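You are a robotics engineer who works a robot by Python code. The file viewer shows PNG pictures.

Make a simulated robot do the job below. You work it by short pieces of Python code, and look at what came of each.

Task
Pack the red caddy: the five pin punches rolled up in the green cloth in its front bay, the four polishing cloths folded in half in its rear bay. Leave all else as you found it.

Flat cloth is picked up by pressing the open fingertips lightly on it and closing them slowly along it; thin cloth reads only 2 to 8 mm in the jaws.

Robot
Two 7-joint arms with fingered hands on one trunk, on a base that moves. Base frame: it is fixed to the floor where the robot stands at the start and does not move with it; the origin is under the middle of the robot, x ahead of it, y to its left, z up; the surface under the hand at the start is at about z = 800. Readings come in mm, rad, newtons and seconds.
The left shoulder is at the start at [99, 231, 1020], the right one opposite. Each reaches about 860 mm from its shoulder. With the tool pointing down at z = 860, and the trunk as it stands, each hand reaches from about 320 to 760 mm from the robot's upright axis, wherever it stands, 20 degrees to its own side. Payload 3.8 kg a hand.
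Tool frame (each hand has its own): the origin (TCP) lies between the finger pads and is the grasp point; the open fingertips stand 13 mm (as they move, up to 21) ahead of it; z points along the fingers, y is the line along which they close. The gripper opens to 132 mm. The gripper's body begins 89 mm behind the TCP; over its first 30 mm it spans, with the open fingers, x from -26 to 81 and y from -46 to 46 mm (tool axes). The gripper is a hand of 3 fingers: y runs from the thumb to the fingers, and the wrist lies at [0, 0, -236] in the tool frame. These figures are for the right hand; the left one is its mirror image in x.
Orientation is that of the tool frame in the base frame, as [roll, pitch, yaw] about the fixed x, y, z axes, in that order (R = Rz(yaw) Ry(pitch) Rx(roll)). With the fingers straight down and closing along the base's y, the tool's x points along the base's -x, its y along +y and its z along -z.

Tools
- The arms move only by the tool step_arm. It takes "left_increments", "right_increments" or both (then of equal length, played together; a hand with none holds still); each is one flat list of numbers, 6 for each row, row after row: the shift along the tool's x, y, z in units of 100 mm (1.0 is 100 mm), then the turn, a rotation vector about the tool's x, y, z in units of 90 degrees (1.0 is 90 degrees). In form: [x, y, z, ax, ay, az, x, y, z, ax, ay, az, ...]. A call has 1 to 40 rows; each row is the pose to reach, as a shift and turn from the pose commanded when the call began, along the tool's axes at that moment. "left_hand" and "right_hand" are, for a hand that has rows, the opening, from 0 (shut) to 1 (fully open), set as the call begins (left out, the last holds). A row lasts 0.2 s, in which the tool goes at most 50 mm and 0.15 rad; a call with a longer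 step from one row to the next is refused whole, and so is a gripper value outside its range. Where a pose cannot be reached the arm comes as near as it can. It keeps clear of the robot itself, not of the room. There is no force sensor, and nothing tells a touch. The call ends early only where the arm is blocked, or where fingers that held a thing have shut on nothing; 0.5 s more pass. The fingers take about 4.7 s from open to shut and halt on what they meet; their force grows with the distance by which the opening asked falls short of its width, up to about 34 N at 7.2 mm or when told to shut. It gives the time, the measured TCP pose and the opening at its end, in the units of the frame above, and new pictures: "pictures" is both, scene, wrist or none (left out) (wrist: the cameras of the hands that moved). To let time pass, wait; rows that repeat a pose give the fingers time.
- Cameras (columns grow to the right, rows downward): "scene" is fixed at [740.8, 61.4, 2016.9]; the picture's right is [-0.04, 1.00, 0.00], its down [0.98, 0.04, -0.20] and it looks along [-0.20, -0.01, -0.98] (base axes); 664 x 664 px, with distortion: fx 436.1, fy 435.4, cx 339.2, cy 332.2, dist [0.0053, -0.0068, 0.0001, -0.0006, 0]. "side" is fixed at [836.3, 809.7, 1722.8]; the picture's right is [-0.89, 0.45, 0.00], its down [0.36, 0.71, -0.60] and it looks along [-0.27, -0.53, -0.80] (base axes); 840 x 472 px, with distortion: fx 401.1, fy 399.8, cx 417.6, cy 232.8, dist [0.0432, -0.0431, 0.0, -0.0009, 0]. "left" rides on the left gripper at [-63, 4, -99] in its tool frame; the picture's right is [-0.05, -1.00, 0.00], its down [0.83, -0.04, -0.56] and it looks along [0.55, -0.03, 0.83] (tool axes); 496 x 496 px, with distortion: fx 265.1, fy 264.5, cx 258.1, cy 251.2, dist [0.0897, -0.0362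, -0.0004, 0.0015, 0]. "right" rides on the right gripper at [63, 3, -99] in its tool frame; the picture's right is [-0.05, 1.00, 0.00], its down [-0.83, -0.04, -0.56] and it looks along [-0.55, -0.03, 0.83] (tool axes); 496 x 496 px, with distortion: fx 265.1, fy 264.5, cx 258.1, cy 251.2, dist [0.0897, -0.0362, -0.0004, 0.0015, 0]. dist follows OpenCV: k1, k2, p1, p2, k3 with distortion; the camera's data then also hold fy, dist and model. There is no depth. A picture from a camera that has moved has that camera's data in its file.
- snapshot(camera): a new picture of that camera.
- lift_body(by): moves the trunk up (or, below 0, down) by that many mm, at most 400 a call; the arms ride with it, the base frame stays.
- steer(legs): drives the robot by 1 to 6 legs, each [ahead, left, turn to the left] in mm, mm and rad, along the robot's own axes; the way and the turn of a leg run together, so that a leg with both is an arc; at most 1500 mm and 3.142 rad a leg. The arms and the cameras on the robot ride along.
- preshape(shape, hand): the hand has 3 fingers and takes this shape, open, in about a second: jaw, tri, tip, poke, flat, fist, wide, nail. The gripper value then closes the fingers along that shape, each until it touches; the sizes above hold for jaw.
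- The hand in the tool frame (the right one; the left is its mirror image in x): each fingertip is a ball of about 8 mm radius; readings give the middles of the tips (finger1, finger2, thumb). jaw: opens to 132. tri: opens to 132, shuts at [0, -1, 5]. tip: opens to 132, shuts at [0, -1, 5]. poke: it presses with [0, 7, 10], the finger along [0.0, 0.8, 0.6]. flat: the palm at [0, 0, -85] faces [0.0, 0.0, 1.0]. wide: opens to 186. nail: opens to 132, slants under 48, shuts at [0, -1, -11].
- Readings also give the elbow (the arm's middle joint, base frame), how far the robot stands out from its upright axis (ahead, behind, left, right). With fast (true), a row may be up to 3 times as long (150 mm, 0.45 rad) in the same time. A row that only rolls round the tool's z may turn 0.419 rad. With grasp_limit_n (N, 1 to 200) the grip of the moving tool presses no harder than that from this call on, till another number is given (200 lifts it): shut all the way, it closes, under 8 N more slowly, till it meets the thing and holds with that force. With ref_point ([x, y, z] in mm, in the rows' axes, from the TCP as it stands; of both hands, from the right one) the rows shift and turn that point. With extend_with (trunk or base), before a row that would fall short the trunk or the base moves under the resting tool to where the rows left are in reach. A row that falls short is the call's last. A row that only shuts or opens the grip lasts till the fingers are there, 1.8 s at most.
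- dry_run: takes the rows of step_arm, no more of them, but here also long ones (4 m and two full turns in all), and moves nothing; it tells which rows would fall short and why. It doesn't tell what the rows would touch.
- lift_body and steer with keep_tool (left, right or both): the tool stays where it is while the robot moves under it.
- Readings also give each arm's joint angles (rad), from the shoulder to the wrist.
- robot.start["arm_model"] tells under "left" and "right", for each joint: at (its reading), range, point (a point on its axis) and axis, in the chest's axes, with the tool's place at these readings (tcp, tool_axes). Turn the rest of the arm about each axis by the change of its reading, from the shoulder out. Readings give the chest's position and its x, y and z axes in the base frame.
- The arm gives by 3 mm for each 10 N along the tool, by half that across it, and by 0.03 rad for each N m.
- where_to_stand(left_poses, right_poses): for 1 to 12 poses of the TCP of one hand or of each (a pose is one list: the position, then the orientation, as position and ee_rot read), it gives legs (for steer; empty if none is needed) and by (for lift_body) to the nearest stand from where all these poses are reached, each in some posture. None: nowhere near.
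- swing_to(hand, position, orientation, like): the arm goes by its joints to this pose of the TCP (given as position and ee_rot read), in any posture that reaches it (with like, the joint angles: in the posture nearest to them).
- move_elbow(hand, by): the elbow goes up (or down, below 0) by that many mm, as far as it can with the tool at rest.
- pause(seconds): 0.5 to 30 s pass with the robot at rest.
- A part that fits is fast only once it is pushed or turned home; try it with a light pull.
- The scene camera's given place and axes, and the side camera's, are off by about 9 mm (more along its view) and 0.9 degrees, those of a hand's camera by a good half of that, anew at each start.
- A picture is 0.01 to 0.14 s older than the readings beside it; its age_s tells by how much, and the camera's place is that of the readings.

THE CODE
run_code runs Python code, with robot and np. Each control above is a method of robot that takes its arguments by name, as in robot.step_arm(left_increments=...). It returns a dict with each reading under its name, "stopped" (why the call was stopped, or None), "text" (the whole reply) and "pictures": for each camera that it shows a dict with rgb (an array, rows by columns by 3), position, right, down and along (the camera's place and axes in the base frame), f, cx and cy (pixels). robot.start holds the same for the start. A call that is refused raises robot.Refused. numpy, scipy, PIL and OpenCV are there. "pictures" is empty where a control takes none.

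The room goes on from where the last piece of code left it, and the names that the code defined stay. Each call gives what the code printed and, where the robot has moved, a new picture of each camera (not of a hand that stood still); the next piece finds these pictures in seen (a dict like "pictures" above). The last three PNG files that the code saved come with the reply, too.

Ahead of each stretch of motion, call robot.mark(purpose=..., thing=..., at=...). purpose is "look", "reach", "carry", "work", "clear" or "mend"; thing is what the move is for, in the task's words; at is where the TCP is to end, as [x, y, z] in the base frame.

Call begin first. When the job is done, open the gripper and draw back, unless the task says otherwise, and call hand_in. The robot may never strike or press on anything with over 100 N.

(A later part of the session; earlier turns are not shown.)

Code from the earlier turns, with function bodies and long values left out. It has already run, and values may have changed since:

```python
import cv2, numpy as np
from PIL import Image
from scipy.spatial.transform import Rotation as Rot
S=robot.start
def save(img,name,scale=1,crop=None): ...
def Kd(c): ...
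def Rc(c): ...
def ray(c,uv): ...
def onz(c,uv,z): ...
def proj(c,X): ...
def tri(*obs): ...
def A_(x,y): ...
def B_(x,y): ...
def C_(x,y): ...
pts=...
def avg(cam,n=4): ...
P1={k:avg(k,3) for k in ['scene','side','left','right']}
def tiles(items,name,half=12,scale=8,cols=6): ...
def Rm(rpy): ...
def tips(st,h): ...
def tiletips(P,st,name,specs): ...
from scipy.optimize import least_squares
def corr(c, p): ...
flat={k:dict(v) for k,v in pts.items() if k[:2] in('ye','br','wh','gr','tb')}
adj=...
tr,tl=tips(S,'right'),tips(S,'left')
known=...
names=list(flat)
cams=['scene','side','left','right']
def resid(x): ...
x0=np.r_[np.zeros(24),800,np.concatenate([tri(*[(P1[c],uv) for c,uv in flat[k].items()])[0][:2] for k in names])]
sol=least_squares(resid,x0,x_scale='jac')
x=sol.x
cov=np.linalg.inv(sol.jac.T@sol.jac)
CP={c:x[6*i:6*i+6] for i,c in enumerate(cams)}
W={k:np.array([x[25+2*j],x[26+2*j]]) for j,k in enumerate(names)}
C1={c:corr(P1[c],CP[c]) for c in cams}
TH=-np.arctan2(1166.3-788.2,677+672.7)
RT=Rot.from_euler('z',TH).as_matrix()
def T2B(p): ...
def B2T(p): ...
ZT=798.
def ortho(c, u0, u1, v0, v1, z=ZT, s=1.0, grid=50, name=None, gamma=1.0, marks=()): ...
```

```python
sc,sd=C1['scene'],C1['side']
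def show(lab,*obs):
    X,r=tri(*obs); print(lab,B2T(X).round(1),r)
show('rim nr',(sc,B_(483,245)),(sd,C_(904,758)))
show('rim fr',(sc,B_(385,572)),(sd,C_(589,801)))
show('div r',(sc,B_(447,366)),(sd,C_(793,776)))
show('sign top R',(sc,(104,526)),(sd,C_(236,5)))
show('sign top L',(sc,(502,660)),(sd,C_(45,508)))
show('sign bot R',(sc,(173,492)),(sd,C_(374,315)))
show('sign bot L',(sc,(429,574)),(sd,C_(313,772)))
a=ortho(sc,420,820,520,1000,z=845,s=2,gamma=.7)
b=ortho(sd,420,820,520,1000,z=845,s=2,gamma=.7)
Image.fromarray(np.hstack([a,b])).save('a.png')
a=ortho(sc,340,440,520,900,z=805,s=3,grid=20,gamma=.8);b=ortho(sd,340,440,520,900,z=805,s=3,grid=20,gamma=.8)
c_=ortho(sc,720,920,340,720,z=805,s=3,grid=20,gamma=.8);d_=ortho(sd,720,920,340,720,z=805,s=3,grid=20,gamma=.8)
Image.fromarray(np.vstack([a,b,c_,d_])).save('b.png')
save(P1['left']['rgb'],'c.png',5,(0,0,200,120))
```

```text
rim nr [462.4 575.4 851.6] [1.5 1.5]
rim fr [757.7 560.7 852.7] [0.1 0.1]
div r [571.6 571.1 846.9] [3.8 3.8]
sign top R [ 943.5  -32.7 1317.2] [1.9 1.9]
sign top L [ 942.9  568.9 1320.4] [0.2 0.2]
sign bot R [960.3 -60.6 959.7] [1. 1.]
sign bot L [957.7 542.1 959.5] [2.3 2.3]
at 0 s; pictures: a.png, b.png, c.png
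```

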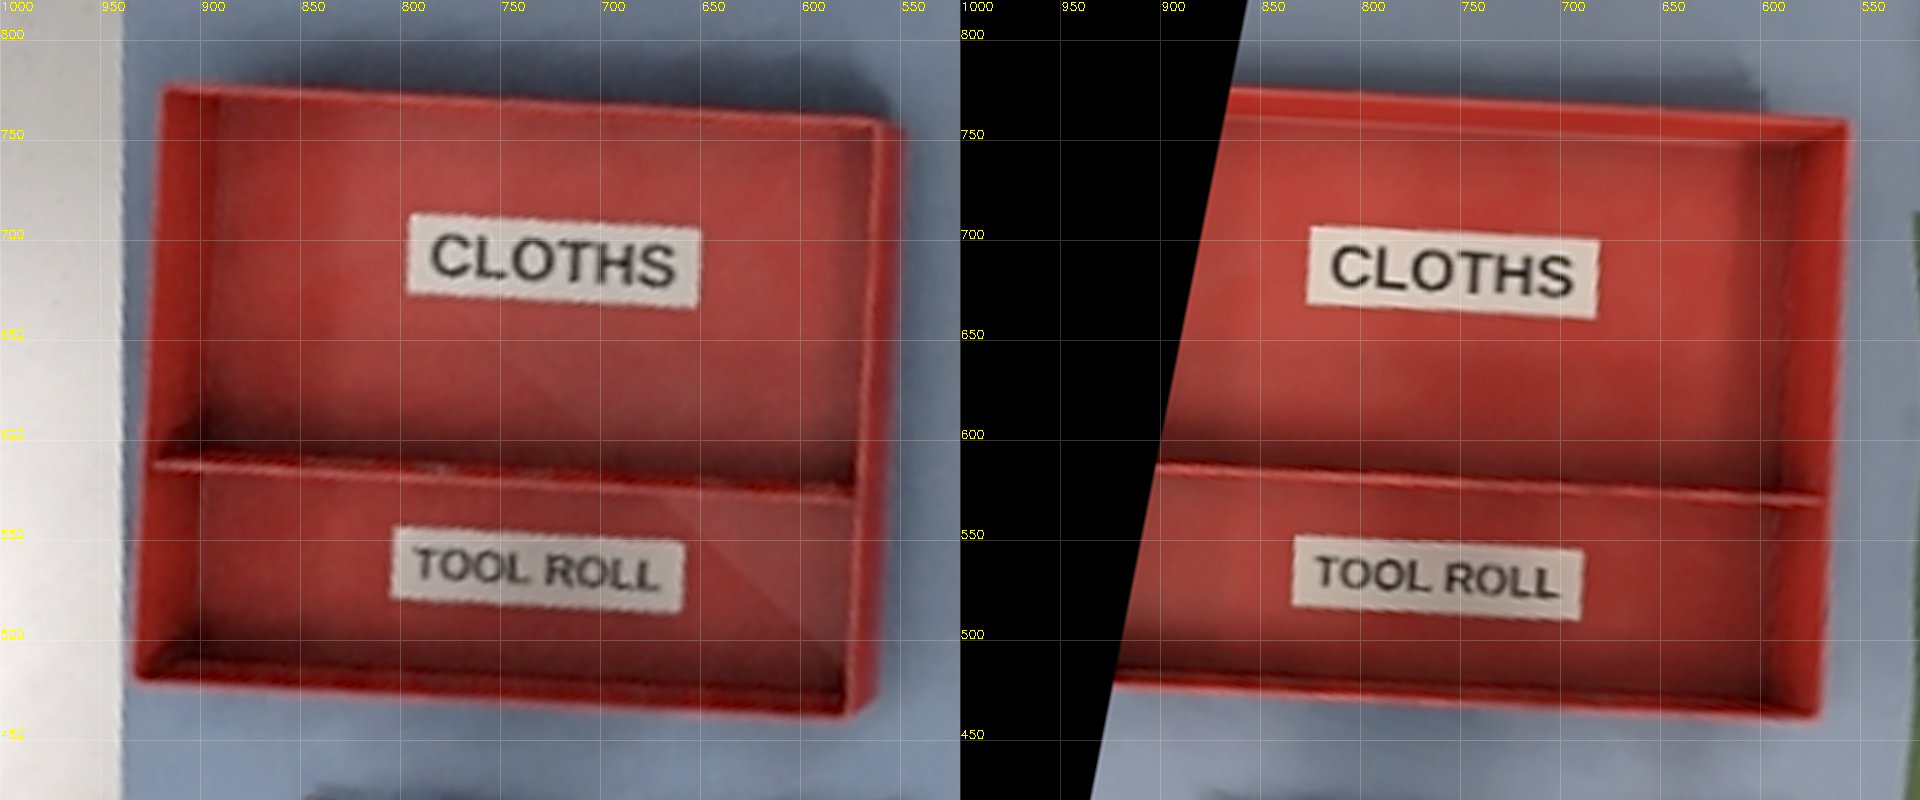

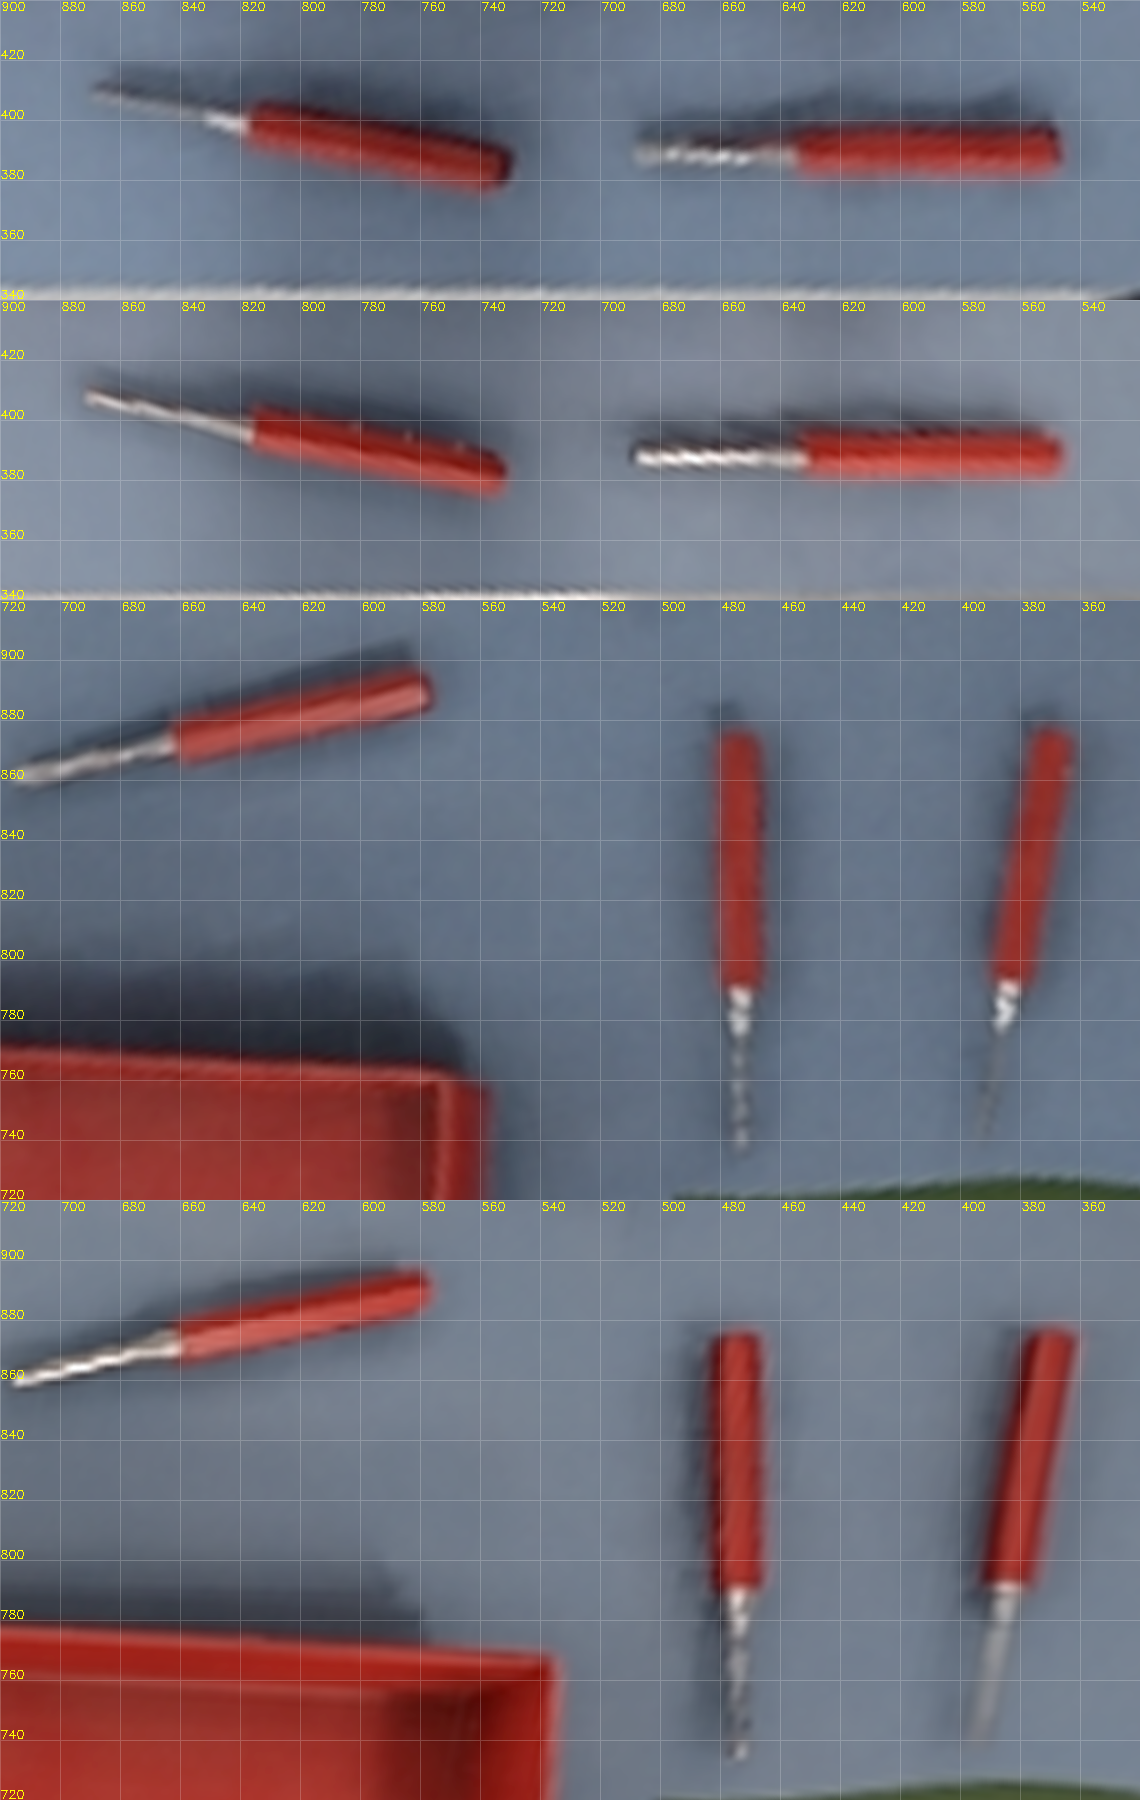

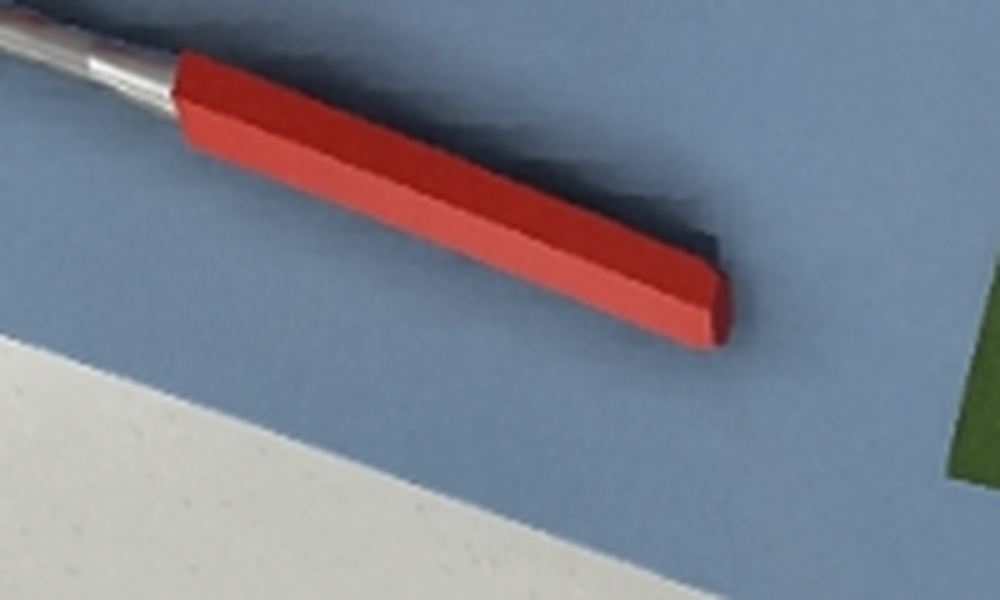

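```python
AM=S['arm_model']
def fk(h,q):
    m=AM[h]; R=np.eye(3); t=np.zeros(3); P=[];Ax=[]
    for i in range(7):
        a=np.array(m['axis'][i]); a=a/np.linalg.norm(a); p=np.array(m['point'][i])
        P.append(R@p+t); Ax.append(R@a)
        Ri=Rot.from_rotvec(a*(q[i]-m['at'][i])).as_matrix()
        t=R@(p-Ri@p)+t; R=R@Ri
    return R@np.array(m['tcp'])+t, R@np.array(m['tool_axes']).T, np.array(P),np.array(Ax)
cp=np.array(S['chest position']); ca=np.array(S['chest axes']).T
for h in('left','right'):
    p,R,P,_=fk(h,S[h+'_joint angles']); print(cp+ca@p,(ca@R).round(2).tolist(),(cp+P@ca.T).round(0).tolist())
def tool(yaw,tilt=0,lean=0):
    # table axes. yaw: direction (deg, from U toward V) of tool y (thumb -> fingers); fingers down.
    # tilt: turn about V (deg; >0: fingertips swing toward the robot, wrist away); lean: turn about U (>0: fingertips swing to the left)
    y=np.array([np.cos(np.radians(yaw)),np.sin(np.radians(yaw)),0]); z=np.array([0,0,-1.]); R=np.c_[np.cross(y,z),y,z]
    return Rot.from_euler('y',tilt,degrees=True).as_matrix()@Rot.from_euler('x',lean,degrees=True).as_matrix()@R
def ik(h,p,R,q0,stand,chest=None,w=0.02):
    # p,R in table axes; stand=(U,V) facing the table
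    cpos,cax=chest if chest else (cp-np.array([-3.5,-.3,0]),ca)
    pc=cax.T@(np.array(p,float)-np.r_[stand,0]-cpos); Rc_=cax.T@R
    rg=np.array(AM[h]['range']); lo,hi=rg[:,0]+.05,rg[:,1]-.05
    def f(q):
        a,b,_,_=fk(h,q); return np.r_[a-pc,200*Rot.from_matrix(b@Rc_.T).as_rotvec(),w*10*(q-q0)]
    s=least_squares(f,np.clip(q0,lo+1e-3,hi-1e-3),bounds=(lo,hi),max_nfev=60)
    return s.x,np.linalg.norm(s.fun[:6])
qL,qR=np.array(S['left_joint angles']),np.array(S['right_joint angles'])
def pose6(p,R): return list(T2B(p))+list(Rot.from_matrix(RT@R).as_euler('xyz'))
for st in [(100,450),(130,450),(160,450)]:
  print(st)
  for lab,h,p,yaw in [('P1','left',(390,597,811),0),('P1','left',(390,597,811),180),('P2','left',(392,780,811),-10),('P2','left',(392,780,811),170),('P3','left',(880,625,811),12),('P3','left',(880,625,811),192),('P4','left',(825,474,811),90),('P4','right',(825,474,811),90),('P5','right',(826,377,811),81),('pl','left',(620,360,813),0),('pl','left',(620,360,813),180),('pl','right',(620,360,813),0),('pl','right',(620,360,813),180)]:
    q,e=ik(h,p,tool(yaw),qL if h=='left' else qR,st); print(' ',lab,h,yaw,round(e,1),q.round(2))
```

```text
[ 456.40413551  315.2985313  1005.66390995] [[-1.0, 0.01, -0.0], [0.01, 1.0, -0.0], [0.0, -0.0, -1.0]] [[72.0, 174.0, 993.0], [99.0, 232.0, 1019.0], [134.0, 315.0, 1054.0], [238.0, 495.0, 1146.0], [319.0, 453.0, 1186.0], [457.0, 316.0, 1242.0], [457.0, 316.0, 1187.0]]
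[ 428.94773985 -109.34950852  983.06493875] [[-1.0, 0.01, 0.01], [0.01, 1.0, -0.0], [-0.01, -0.0, -1.0]] [[72.0, -174.0, 993.0], [100.0, -232.0, 1017.0], [169.0, -287.0, 1057.0], [343.0, -390.0, 1161.0], [387.0, -305.0, 1190.0], [427.0, -109.0, 1219.0], [428.0, -109.0, 1164.0]]
(100, 450)
  P1 left 0 33.4 [ 1.63  0.97 -0.72  2.46 -1.33  1.96 -1.28]
  P1 left 180 34.8 [ 2.92  1.08 -2.23  2.46 -1.09  0.95  1.49]
  P2 left -10 23.3 [ 0.75  2.52 -0.43  2.46 -0.91  0.89 -2.78]
  P2 left 170 29.7 [ 2.92  2.16 -2.28  2.46 -1.37  1.61  0.68]
  P3 left 12 35.7 [ 2.18  0.48 -1.46  0.19 -1.44  1.48 -2.75]
  P3 left 192 35.6 [ 2.19  0.48 -1.57  0.19 -1.33  1.46  0.39]
  P4 left 90 20.8 [ 2.25  0.25 -1.52  0.19 -1.36  1.53 -1.15]
  P4 right 90 31.6 [ 2.24  0.18 -1.29  0.19  1.55 -1.51 -1.08]
  P5 right 81 12.3 [ 2.22  0.32 -1.4   0.19  1.66 -1.57 -1.06]
  pl left 0 0.0 [ 2.35  0.47 -1.54  1.31 -1.3   1.44 -1.82]
  pl left 180 0.0 [ 2.53  0.44 -1.84  1.31 -1.03  1.25  1.24]
  pl right 0 0.0 [ 2.32  1.   -1.63  1.76  1.83 -1.38  1.22]
  pl right 180 0.0 [ 2.18  0.99 -1.43  1.76  1.74 -1.5  -1.9 ]
(130, 450)
  P1 left 0 51.3 [ 1.67  0.92 -0.76  2.46 -1.27  1.96 -1.2 ]
  P1 left 180 52.5 [ 2.92  1.02 -2.2   2.46 -1.01  0.95  1.51]
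  P2 left -10 41.7 [ 0.81  2.52 -0.51  2.46 -0.86  0.94 -2.86]
  P2 left 170 46.8 [ 2.92  2.26 -2.26  2.46 -1.33  1.7   0.62]
  P3 left 12 16.4 [ 2.18  0.48 -1.46  0.19 -1.43  1.55 -2.74]
  P3 left 192 16.4 [ 2.2   0.48 -1.59  0.19 -1.3   1.54  0.4 ]
  P4 left 90 2.5 [ 2.26  0.24 -1.55  0.19 -1.33  1.59 -1.13]
  P4 right 90 13.7 [ 2.26  0.17 -1.36  0.19  1.62 -1.57 -1.06]
  P5 right 81 0.0 [ 2.24  0.48 -1.57  0.55  1.83 -1.56 -0.87]
  pl left 0 0.0 [ 2.35  0.5  -1.53  1.45 -1.31  1.43 -1.72]
  pl left 180 0.0 [ 2.57  0.47 -1.85  1.45 -1.04  1.2   1.33]
  pl right 0 0.0 [ 2.34  1.03 -1.64  1.89  1.82 -1.35  1.31]
  pl right 180 0.0 [ 2.18  1.03 -1.42  1.89  1.74 -1.49 -1.81]
(160, 450)
  P1 left 0 68.5 [ 1.72  0.84 -0.82  2.46 -1.21  1.96 -1.09]
  P1 left 180 69.7 [ 2.92  0.93 -2.16  2.46 -0.93  0.95  1.54]
  P2 left -10 59.9 [ 0.89  2.52 -0.62  2.46 -0.82  0.99 -2.95]
  P2 left 170 63.2 [ 2.92  2.38 -2.22  2.46 -1.3   1.79  0.56]
  P3 left 12 0.0 [ 2.21  0.59 -1.64  0.43 -1.25  1.56 -2.63]
  P3 left 192 0.0 [ 2.23  0.58 -1.75  0.43 -1.14  1.54  0.51]
  P4 left 90 0.0 [ 2.3   0.49 -1.67  0.75 -1.21  1.49 -0.85]
  P4 right 90 0.0 [ 2.28  0.28 -1.56  0.47  1.84 -1.56 -0.9 ]
  P5 right 81 0.0 [ 2.24  0.64 -1.55  0.9   1.82 -1.52 -0.68]
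  pl left 0 0.0 [ 2.36  0.52 -1.53  1.57 -1.32  1.41 -1.61]
  pl left 180 0.0 [ 2.61  0.48 -1.86  1.57 -1.03  1.15  1.41]
  pl right 0 0.0 [ 2.37  1.06 -1.65  2.01  1.82 -1.33  1.39]
  pl right 180 0.0 [ 2.18  1.05 -1.41  2.    1.74 -1.48 -1.72]
at 0 s; pictures: none, as the robot has not moved
```

```python
def wts(L=None,R=None):
    kw={}
    if L: kw['left_poses']=[[float(v) for v in pose6(p,Rr)] for p,Rr in L]
    if R: kw['right_poses']=[[float(v) for v in pose6(p,Rr)] for p,Rr in R]
    r=robot.where_to_stand(**kw); print(r['text']); return r
r=wts([((390,597,811),tool(180)),((392,780,811),tool(170)),((620,360,813),tool(180))])
r=wts([((880,625,811),tool(192)),((825,474,811),tool(90)),((620,360,813),tool(180))],[((826,377,811),tool(81)),((620,360,813),tool(0))])
r=wts([((880,625,811),tool(192)),((390,597,811),tool(180)),((392,780,811),tool(170)),((825,474,811),tool(90)),((620,360,813),tool(180))],[((826,377,811),tool(81)),((620,360,813),tool(0))])
r=wts([((400,470,811),tool(180)),((780,470,811),tool(180))],[((400,270,811),tool(0)),((780,270,811),tool(0))])
```

```text
legs: [[150.0, 75.0, 0.0]]
by: 0.0
legs: [[375.0, 300.0, 0.0], [0.0, 0.0, -0.262]]
by: 100.0
legs: None
by: None
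legs: [[225.0, 300.0, 0.0], [0.0, 0.0, -0.262]]
by: -100.0
at 0 s; pictures: scene, side
```

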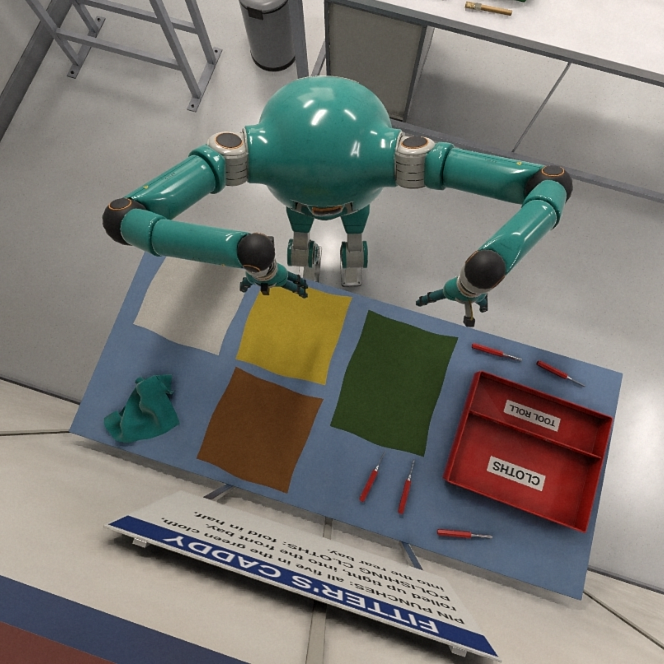

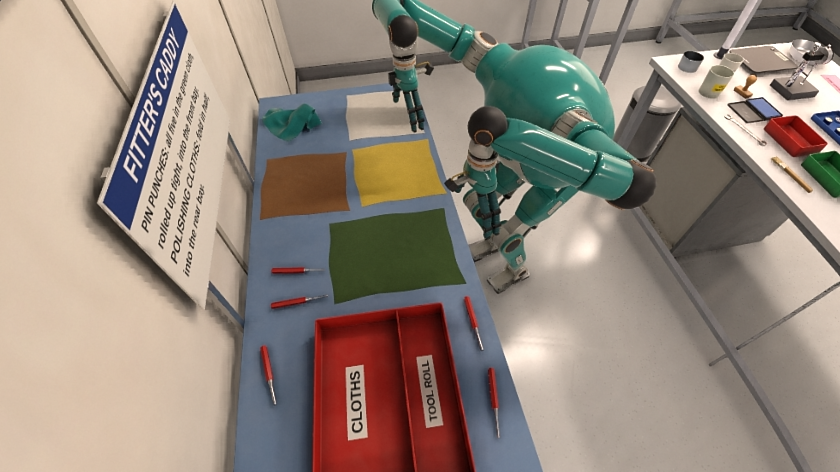

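```python
def box(c,img,pl,col):
    for a in pl:
        p=proj(c,a)
        for i in range(len(p)-1):
            if p[i,0]>-900 and p[i+1,0]>-900: cv2.line(img,tuple((p[i]*2).astype(int)),tuple((p[i+1]*2).astype(int)),col,1)
out=[]
for nm in ['side','left']:
    c=C1[nm]; im=cv2.resize(c['rgb'],None,fx=2,fy=2,interpolation=cv2.INTER_CUBIC)
    for xx,col in [(100,(255,255,0)),(200,(255,0,255))]:
        box(c,im,[np.c_[np.full(30,xx),np.full(30,yy),np.linspace(0,1000,30)] for yy in (0,)],col)
        for z in (0,400,800,1000):
            p=proj(c,[xx,0,z])[0]*2; cv2.putText(im,str(z),(int(p[0]),int(p[1])),0,.5,col,1); cv2.circle(im,(int(p[0]),int(p[1])),3,col,-1)
    out.append(im)
Image.fromarray(out[0][:700,700:1500]).save('a.png'); Image.fromarray(out[1]).save('b.png')
```

```text
at 0 s; pictures: a.png, b.png
```

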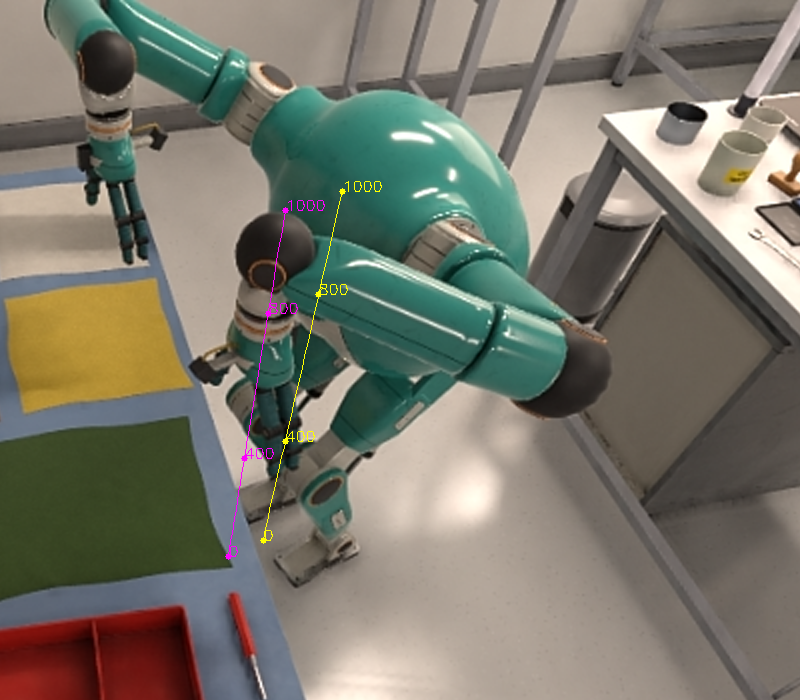

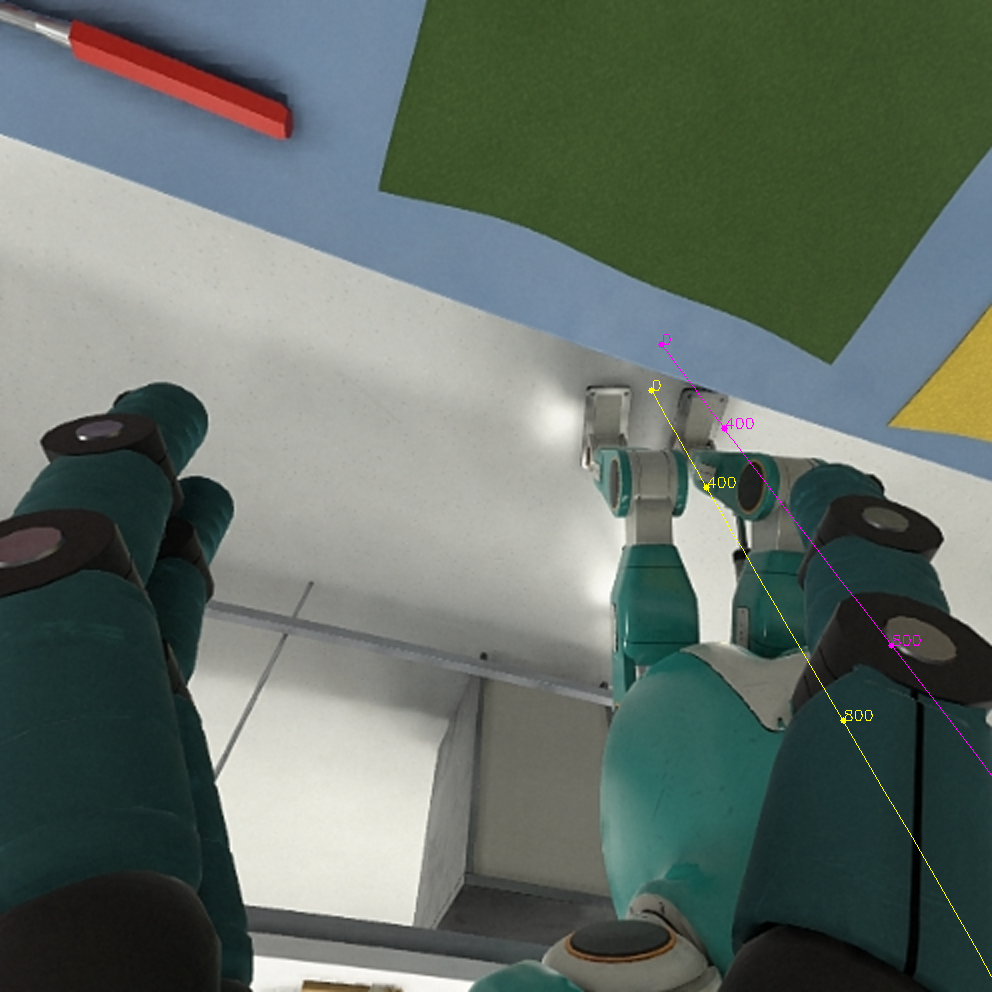

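```python
from scipy.interpolate import CubicHermiteSpline, PchipInterpolator
R0=tool(0)
def p2R(p): return tool(p[3],p[4],p[5])
def meas(st,h,near=None):
    R=RT.T@Rm(st[h+'_ee_rot']); yaw,lean,tilt=Rot.from_matrix(R@R0.T).as_euler('zxy',degrees=True)
    if near is not None: yaw=near+(yaw-near+180)%360-180
    return np.r_[B2T(st[h+'_position']),yaw,tilt,lean]
ST=S; CMD={h:meas(S,h,90) for h in('left','right')}; LOG=[]; PICS=[]
def sync():
    for h in CMD: CMD[h]=meas(ST,h,CMD[h][3])
def stand():
    x,y,a=ST['robot x, y, heading']; p=B2T([x,y,0]); return p[0],p[1],np.degrees(a-TH)
def report(r,hs=('left','right')):
    print('t',r['time'],'stopped',r['stopped'])
    for h in hs:
        m=meas(r,h,CMD[h][3]); print(' ',h,m.round(1),'off',(m-CMD[h]).round(1),'w',r[h+'_width'],'tips',r[h+'_fingertips'])
def took(r):
    global ST
    ST=r; LOG.append({k:v for k,v in r.items() if k!='pictures'})
def curve(p0,wps,v,w,n=None):
    P=np.array([p0]+[np.r_[q,np.zeros(6-len(q))] for q in wps],float)
    d=np.diff(P,axis=0); c=np.maximum(np.maximum(np.linalg.norm(d[:,:3],axis=1)/v,np.linalg.norm(d[:,3:],axis=1)/w),0.3)
    c[0]+=.8; c[-1]+=1.2; s=np.r_[0,np.cumsum(c)]
    der=PchipInterpolator(s,P).derivative()(s); der[0]=.5*d[0]/c[0]; der[-1]=0
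    f=CubicHermiteSpline(s,P,der); N=n or max(1,int(np.ceil(s[-1])))
    while True:
        Q=f(np.linspace(0,s[-1],N+1)); e=np.diff(Q,axis=0)
        if n or (np.linalg.norm(e[:,:3],axis=1).max()<=min(48,v*1.35) and np.linalg.norm(e[:,3:],axis=1).max()<=8.4): return Q[1:]
        N+=1
def rows(h,Q):
    p0=CMD[h]; Ra=p2R(p0); out=[]
    for q in Q: out+=list(Ra.T@(q[:3]-p0[:3])/100)+list(Rot.from_matrix(Ra.T@p2R(q)).as_rotvec()/(np.pi/2))
    return [float(x) for x in out]
def play(QQ,op={},pics=None,dry=False,quiet=False,**kw):
    n=max(len(q) for q in QQ.values())
    QQ={h:np.vstack([q]+[q[-1:]]*(n-len(q))) for h,q in QQ.items()}
    if dry:
        r=robot.dry_run(**{h+'_increments':rows(h,q[:40]) for h,q in QQ.items()}); print(n,'rows:',r['text']); return r
    for i in range(0,n,40):
        a={h+'_increments':rows(h,q[i:i+40]) for h,q in QQ.items()}
        for h,wd in op.items():
            if wd is not None and h in QQ and i==0: a[h+'_hand']=float(np.clip(wd/132,0,1))
        if pics and i+40>=n: a['pictures']=pics
        r=robot.step_arm(**a,**kw); took(r)
        for h,q in QQ.items(): CMD[h]=q[i:i+40][-1].copy()
        if r['stopped']:
            report(r,QQ); print(r['text']); sync(); raise RuntimeError('stopped: '+str(r['stopped']))
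    if not quiet: report(r,QQ)
    return r
def go(L=None,R=None,lw=None,rw=None,v=38,w=7.5,hold=0,same=True,**kw):
    Wp={h:x for h,x in(('left',L),('right',R)) if x is not None}
    QQ={h:curve(CMD[h],x,v,w) for h,x in Wp.items()}
    n=max(len(q) for q in QQ.values())
    if same: QQ={h:curve(CMD[h],x,v,w,n) for h,x in Wp.items()}
    QQ={h:np.vstack([q]+[q[-1:]]*hold) for h,q in QQ.items()}
    return play(QQ,{'left':lw,'right':rw},**kw)
def mark(purpose,thing,p): robot.mark(purpose=purpose,thing=thing,at=[float(x) for x in T2B(np.array(p[:3],float)).round(0)])
def leg(a,b):
    # a,b: (U,V,heading deg)
    th=np.radians(b[2]-a[2]); d=np.array([b[0]-a[0],b[1]-a[1]]); an=np.radians(a[2])+th/2
    k=1 if abs(th)<1e-6 else (th/2)/np.sin(th/2)
    return [float(k*(np.cos(an)*d[0]+np.sin(an)*d[1])),float(k*(-np.sin(an)*d[0]+np.cos(an)*d[1])),float(th)]
def drive(*tg,**kw):
    a=stand(); legs=[]
    for b in tg: legs.append(leg(a,b)); a=b
    r=robot.steer(legs=legs,**kw); took(r); sync(); print('stand',np.round(stand(),1)); report(r); return r
print(CMD,stand(),leg(stand(),(155,420,0)))
mark('reach','pin punches',(826,377,815))
r=drive((155,420,0)); print(r['text'])
```

```text
{'left': array([ 354.50944843,  426.43758157, 1006.        ,  105.15725904,    0.05678344,   -0.22864499]), 'right': array([442.41518385,  10.32497459, 983.5       , 105.1567869 ,  -0.41097752,   0.01678814])} (np.float64(-3.289329251465162), np.float64(-1.2330097629198398), np.float64(15.649489281572993)) [214.83079781262717, 396.9937976695856, -0.2731351142190107]
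stand [166.6 417.7  -0.9]
t 4.0 stopped None
  left [ 627.7  724.  1005.9   88.5    0.1   -0.2] off [0. 0. 0. 0. 0. 0.] w 131.8 tips [[-11.8, 73.9, 4.7], [12.2, 74.3, 4.7], [-0.1, -74.9, 4.4]]
  right [593.4 300.  983.5  88.5  -0.4  -0.1] off [0. 0. 0. 0. 0. 0.] w 131.8 tips [[12.2, 73.6, 5.3], [-12.4, 73.8, 5.5], [0.2, -74.5, 4.1]]
time: 4.0
left_position: [799.7, 527.8, 1005.9]
left_ee_rot: [-3.138, -0.002, 2.843]
left_width: 131.8
left_shape: jaw
left_fingertips: [[-11.8, 73.9, 4.7], [12.2, 74.3, 4.7], [-0.1, -74.9, 4.4]]
left_joint angles: [2.677, 1.625, -1.609, 1.81, -1.093, 1.852, -0.799]
left_elbow: [642.0, 763.0, 1145.9]
right_position: [652.3, 128.8, 983.5]
right_ee_rot: [-3.14, 0.007, 2.843]
right_width: 131.8
right_shape: jaw
right_fingertips: [[12.2, 73.6, 5.3], [-12.4, 73.8, 5.5], [0.2, -74.5, 4.1]]
right_joint angles: [2.529, 1.159, -1.337, 1.922, 2.094, -1.719, -0.195]
right_elbow: [489.9, -114.9, 1161.1]
trunk travel left (down, up): [-302.0, 179.0]
robot x, y, heading: [273.1, 357.3, -0.289]
stands out: [540.0, 290.0, 570.0, 450.0]
chest position: [324.7, 340.5, 1003.6]
chest axes: [[0.8094, -0.2412, -0.5354], [0.2858, 0.9583, 0.0003], [0.513, -0.1533, 0.8446]]
at 4 s; pictures: scene, right, left, side
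```

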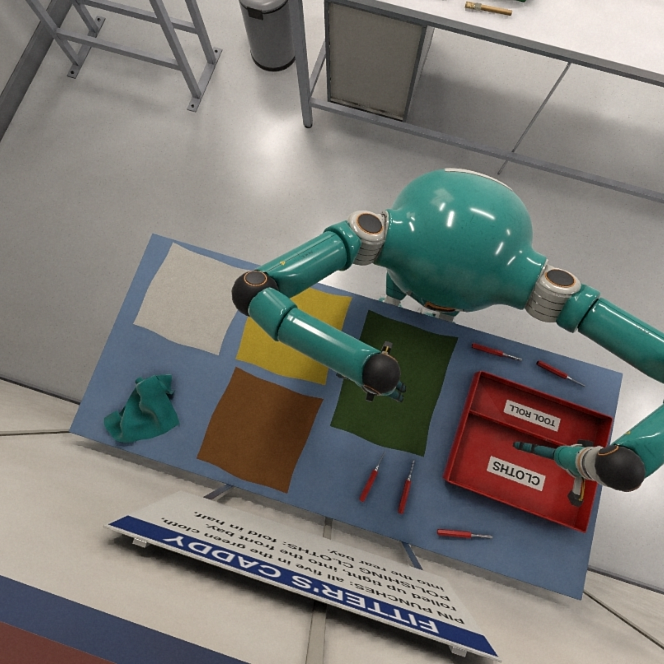

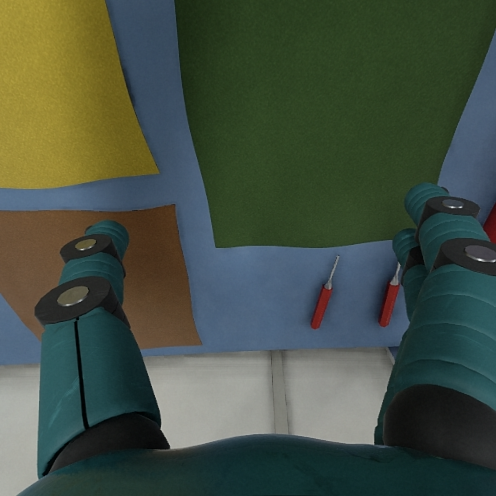

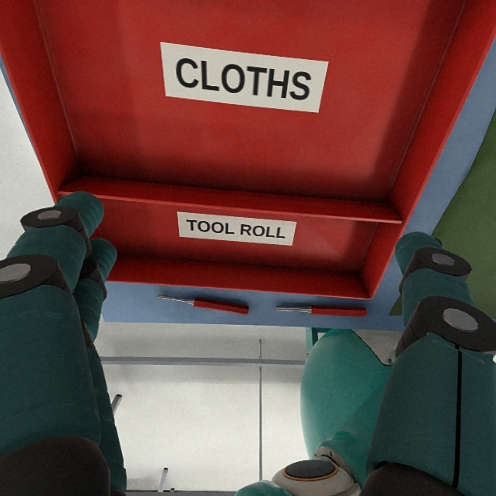

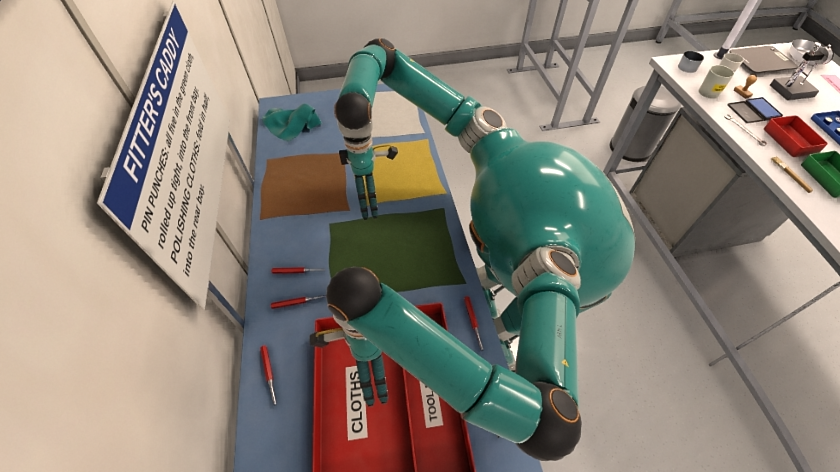

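```python
def keep(tag,r=None,cams=('left','right')):
    src=seen if r is None else r['pictures']
    for k in cams:
        if k in src: PICS.append(dict(tag=tag,cam=k,c=src[k],st=LOG[-1]))
keep('standA')
SA=dict(seen)
Lw=[(800,660,950,40),(880.7,623,865,12.6)]; Rw=[(760,355,930,83),(829.6,376.7,865,80.5)]
go(Lw,Rw,dry=True)
```

```text
13 rows: every row is in reach
left fingertips at the last pose, as now bent (base frame): [[1090.0, 347.0, 860.0], [1091.0, 371.0, 860.0], [942.0, 367.0, 861.0]]
right fingertips at the last pose, as now bent (base frame): [[921.0, 211.0, 860.0], [943.0, 201.0, 860.0], [869.0, 71.0, 861.0]]
at 4 s; pictures: scene, side
```

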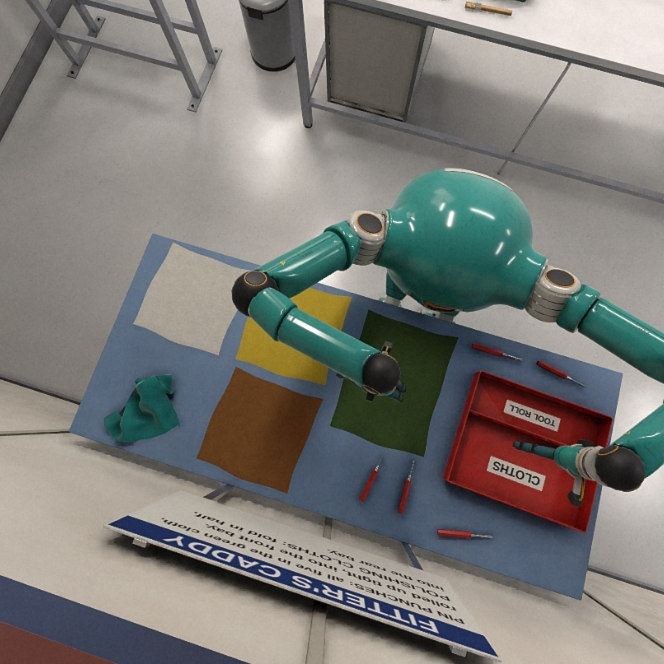

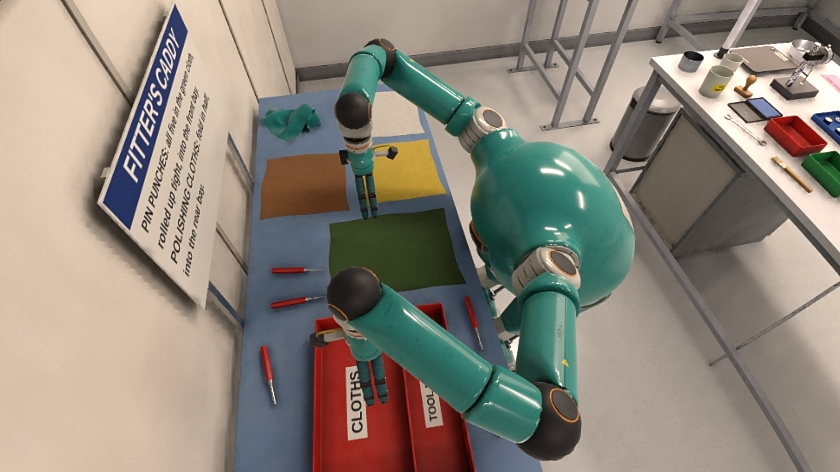

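```python
mark('reach','pin punches',(829.6,376.7,815))
r=go(Lw,Rw,lw=34,rw=34,v=28,w=5.6)
print(r['left_joint angles'],r['right_joint angles'],r['chest position'])
```

```text
t 8.0 stopped None
  left [880.8 623.8 864.8  12.5   0.1   0.1] off [ 0.1  0.8 -0.2 -0.1  0.1  0.1] w 31.6 tips [[-11.8, 22.9, 6.2], [11.9, 23.9, 5.8], [0.1, -26.1, 3.7]]
  right [829.2 376.7 865.2  80.3   0.1  -0.1] off [-0.4  0.   0.2 -0.2  0.1 -0.1] w 34.1 tips [[12.1, 24.6, 5.1], [-12.1, 25.3, 4.6], [-0.1, -25.8, 4.9]]
[2.265, 0.707, -1.578, 0.49, -1.304, 1.653, -2.635] [2.321, 0.483, -1.491, 0.674, 1.81, -1.644, -0.728] [325.0, 341.0, 1003.6]
at 8 s; pictures: scene, right, left, side
```

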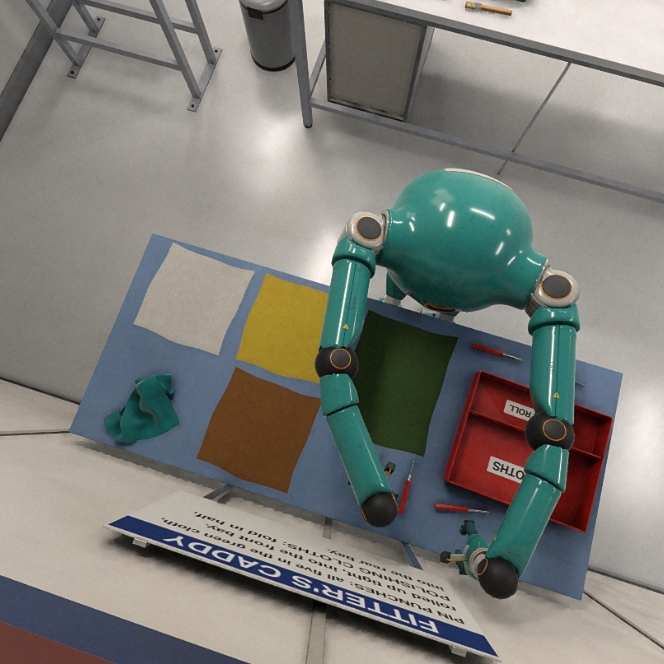

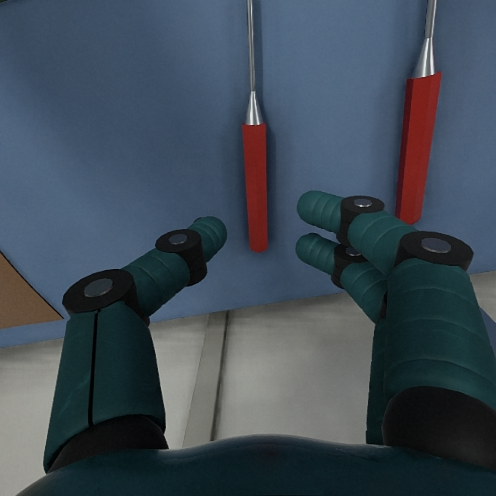

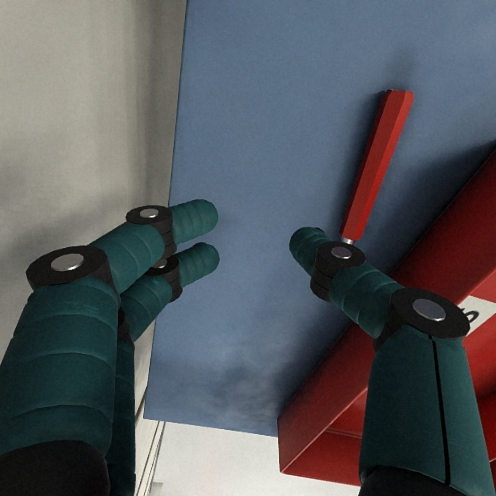

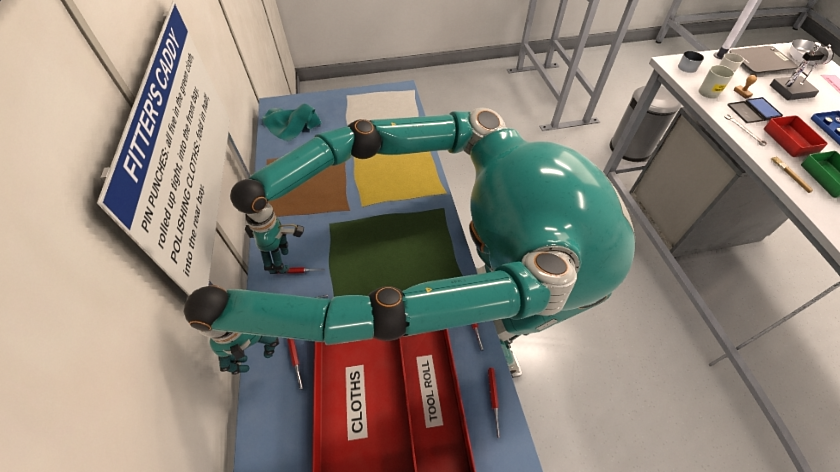

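```python
keep('pre35'); SB=dict(seen)
def cc(k,src=None): 
    c=(src or seen)[k]; return corr(c,CP[k])
a=ortho(cc('scene'),720,940,340,760,z=805,s=2.5,grid=20,gamma=.8);b=ortho(cc('side'),720,940,340,760,z=805,s=2.5,grid=20,gamma=.8)
c_=ortho(seen['left'],720,940,340,760,z=805,s=2.5,grid=20,gamma=.8);d_=ortho(seen['right'],720,940,340,760,z=805,s=2.5,grid=20,gamma=.8)
Image.fromarray(np.vstack([np.hstack([a,b]),np.hstack([c_,d_])])).save('b.png')
tiletips(seen,ST,'a.png',[('right','right',[0,1],50,5),('right','right',[2],50,5),('left','left',[0,1],50,5),('left','left',[2],50,5)])
```

```text
at 8 s; pictures: a.png
```

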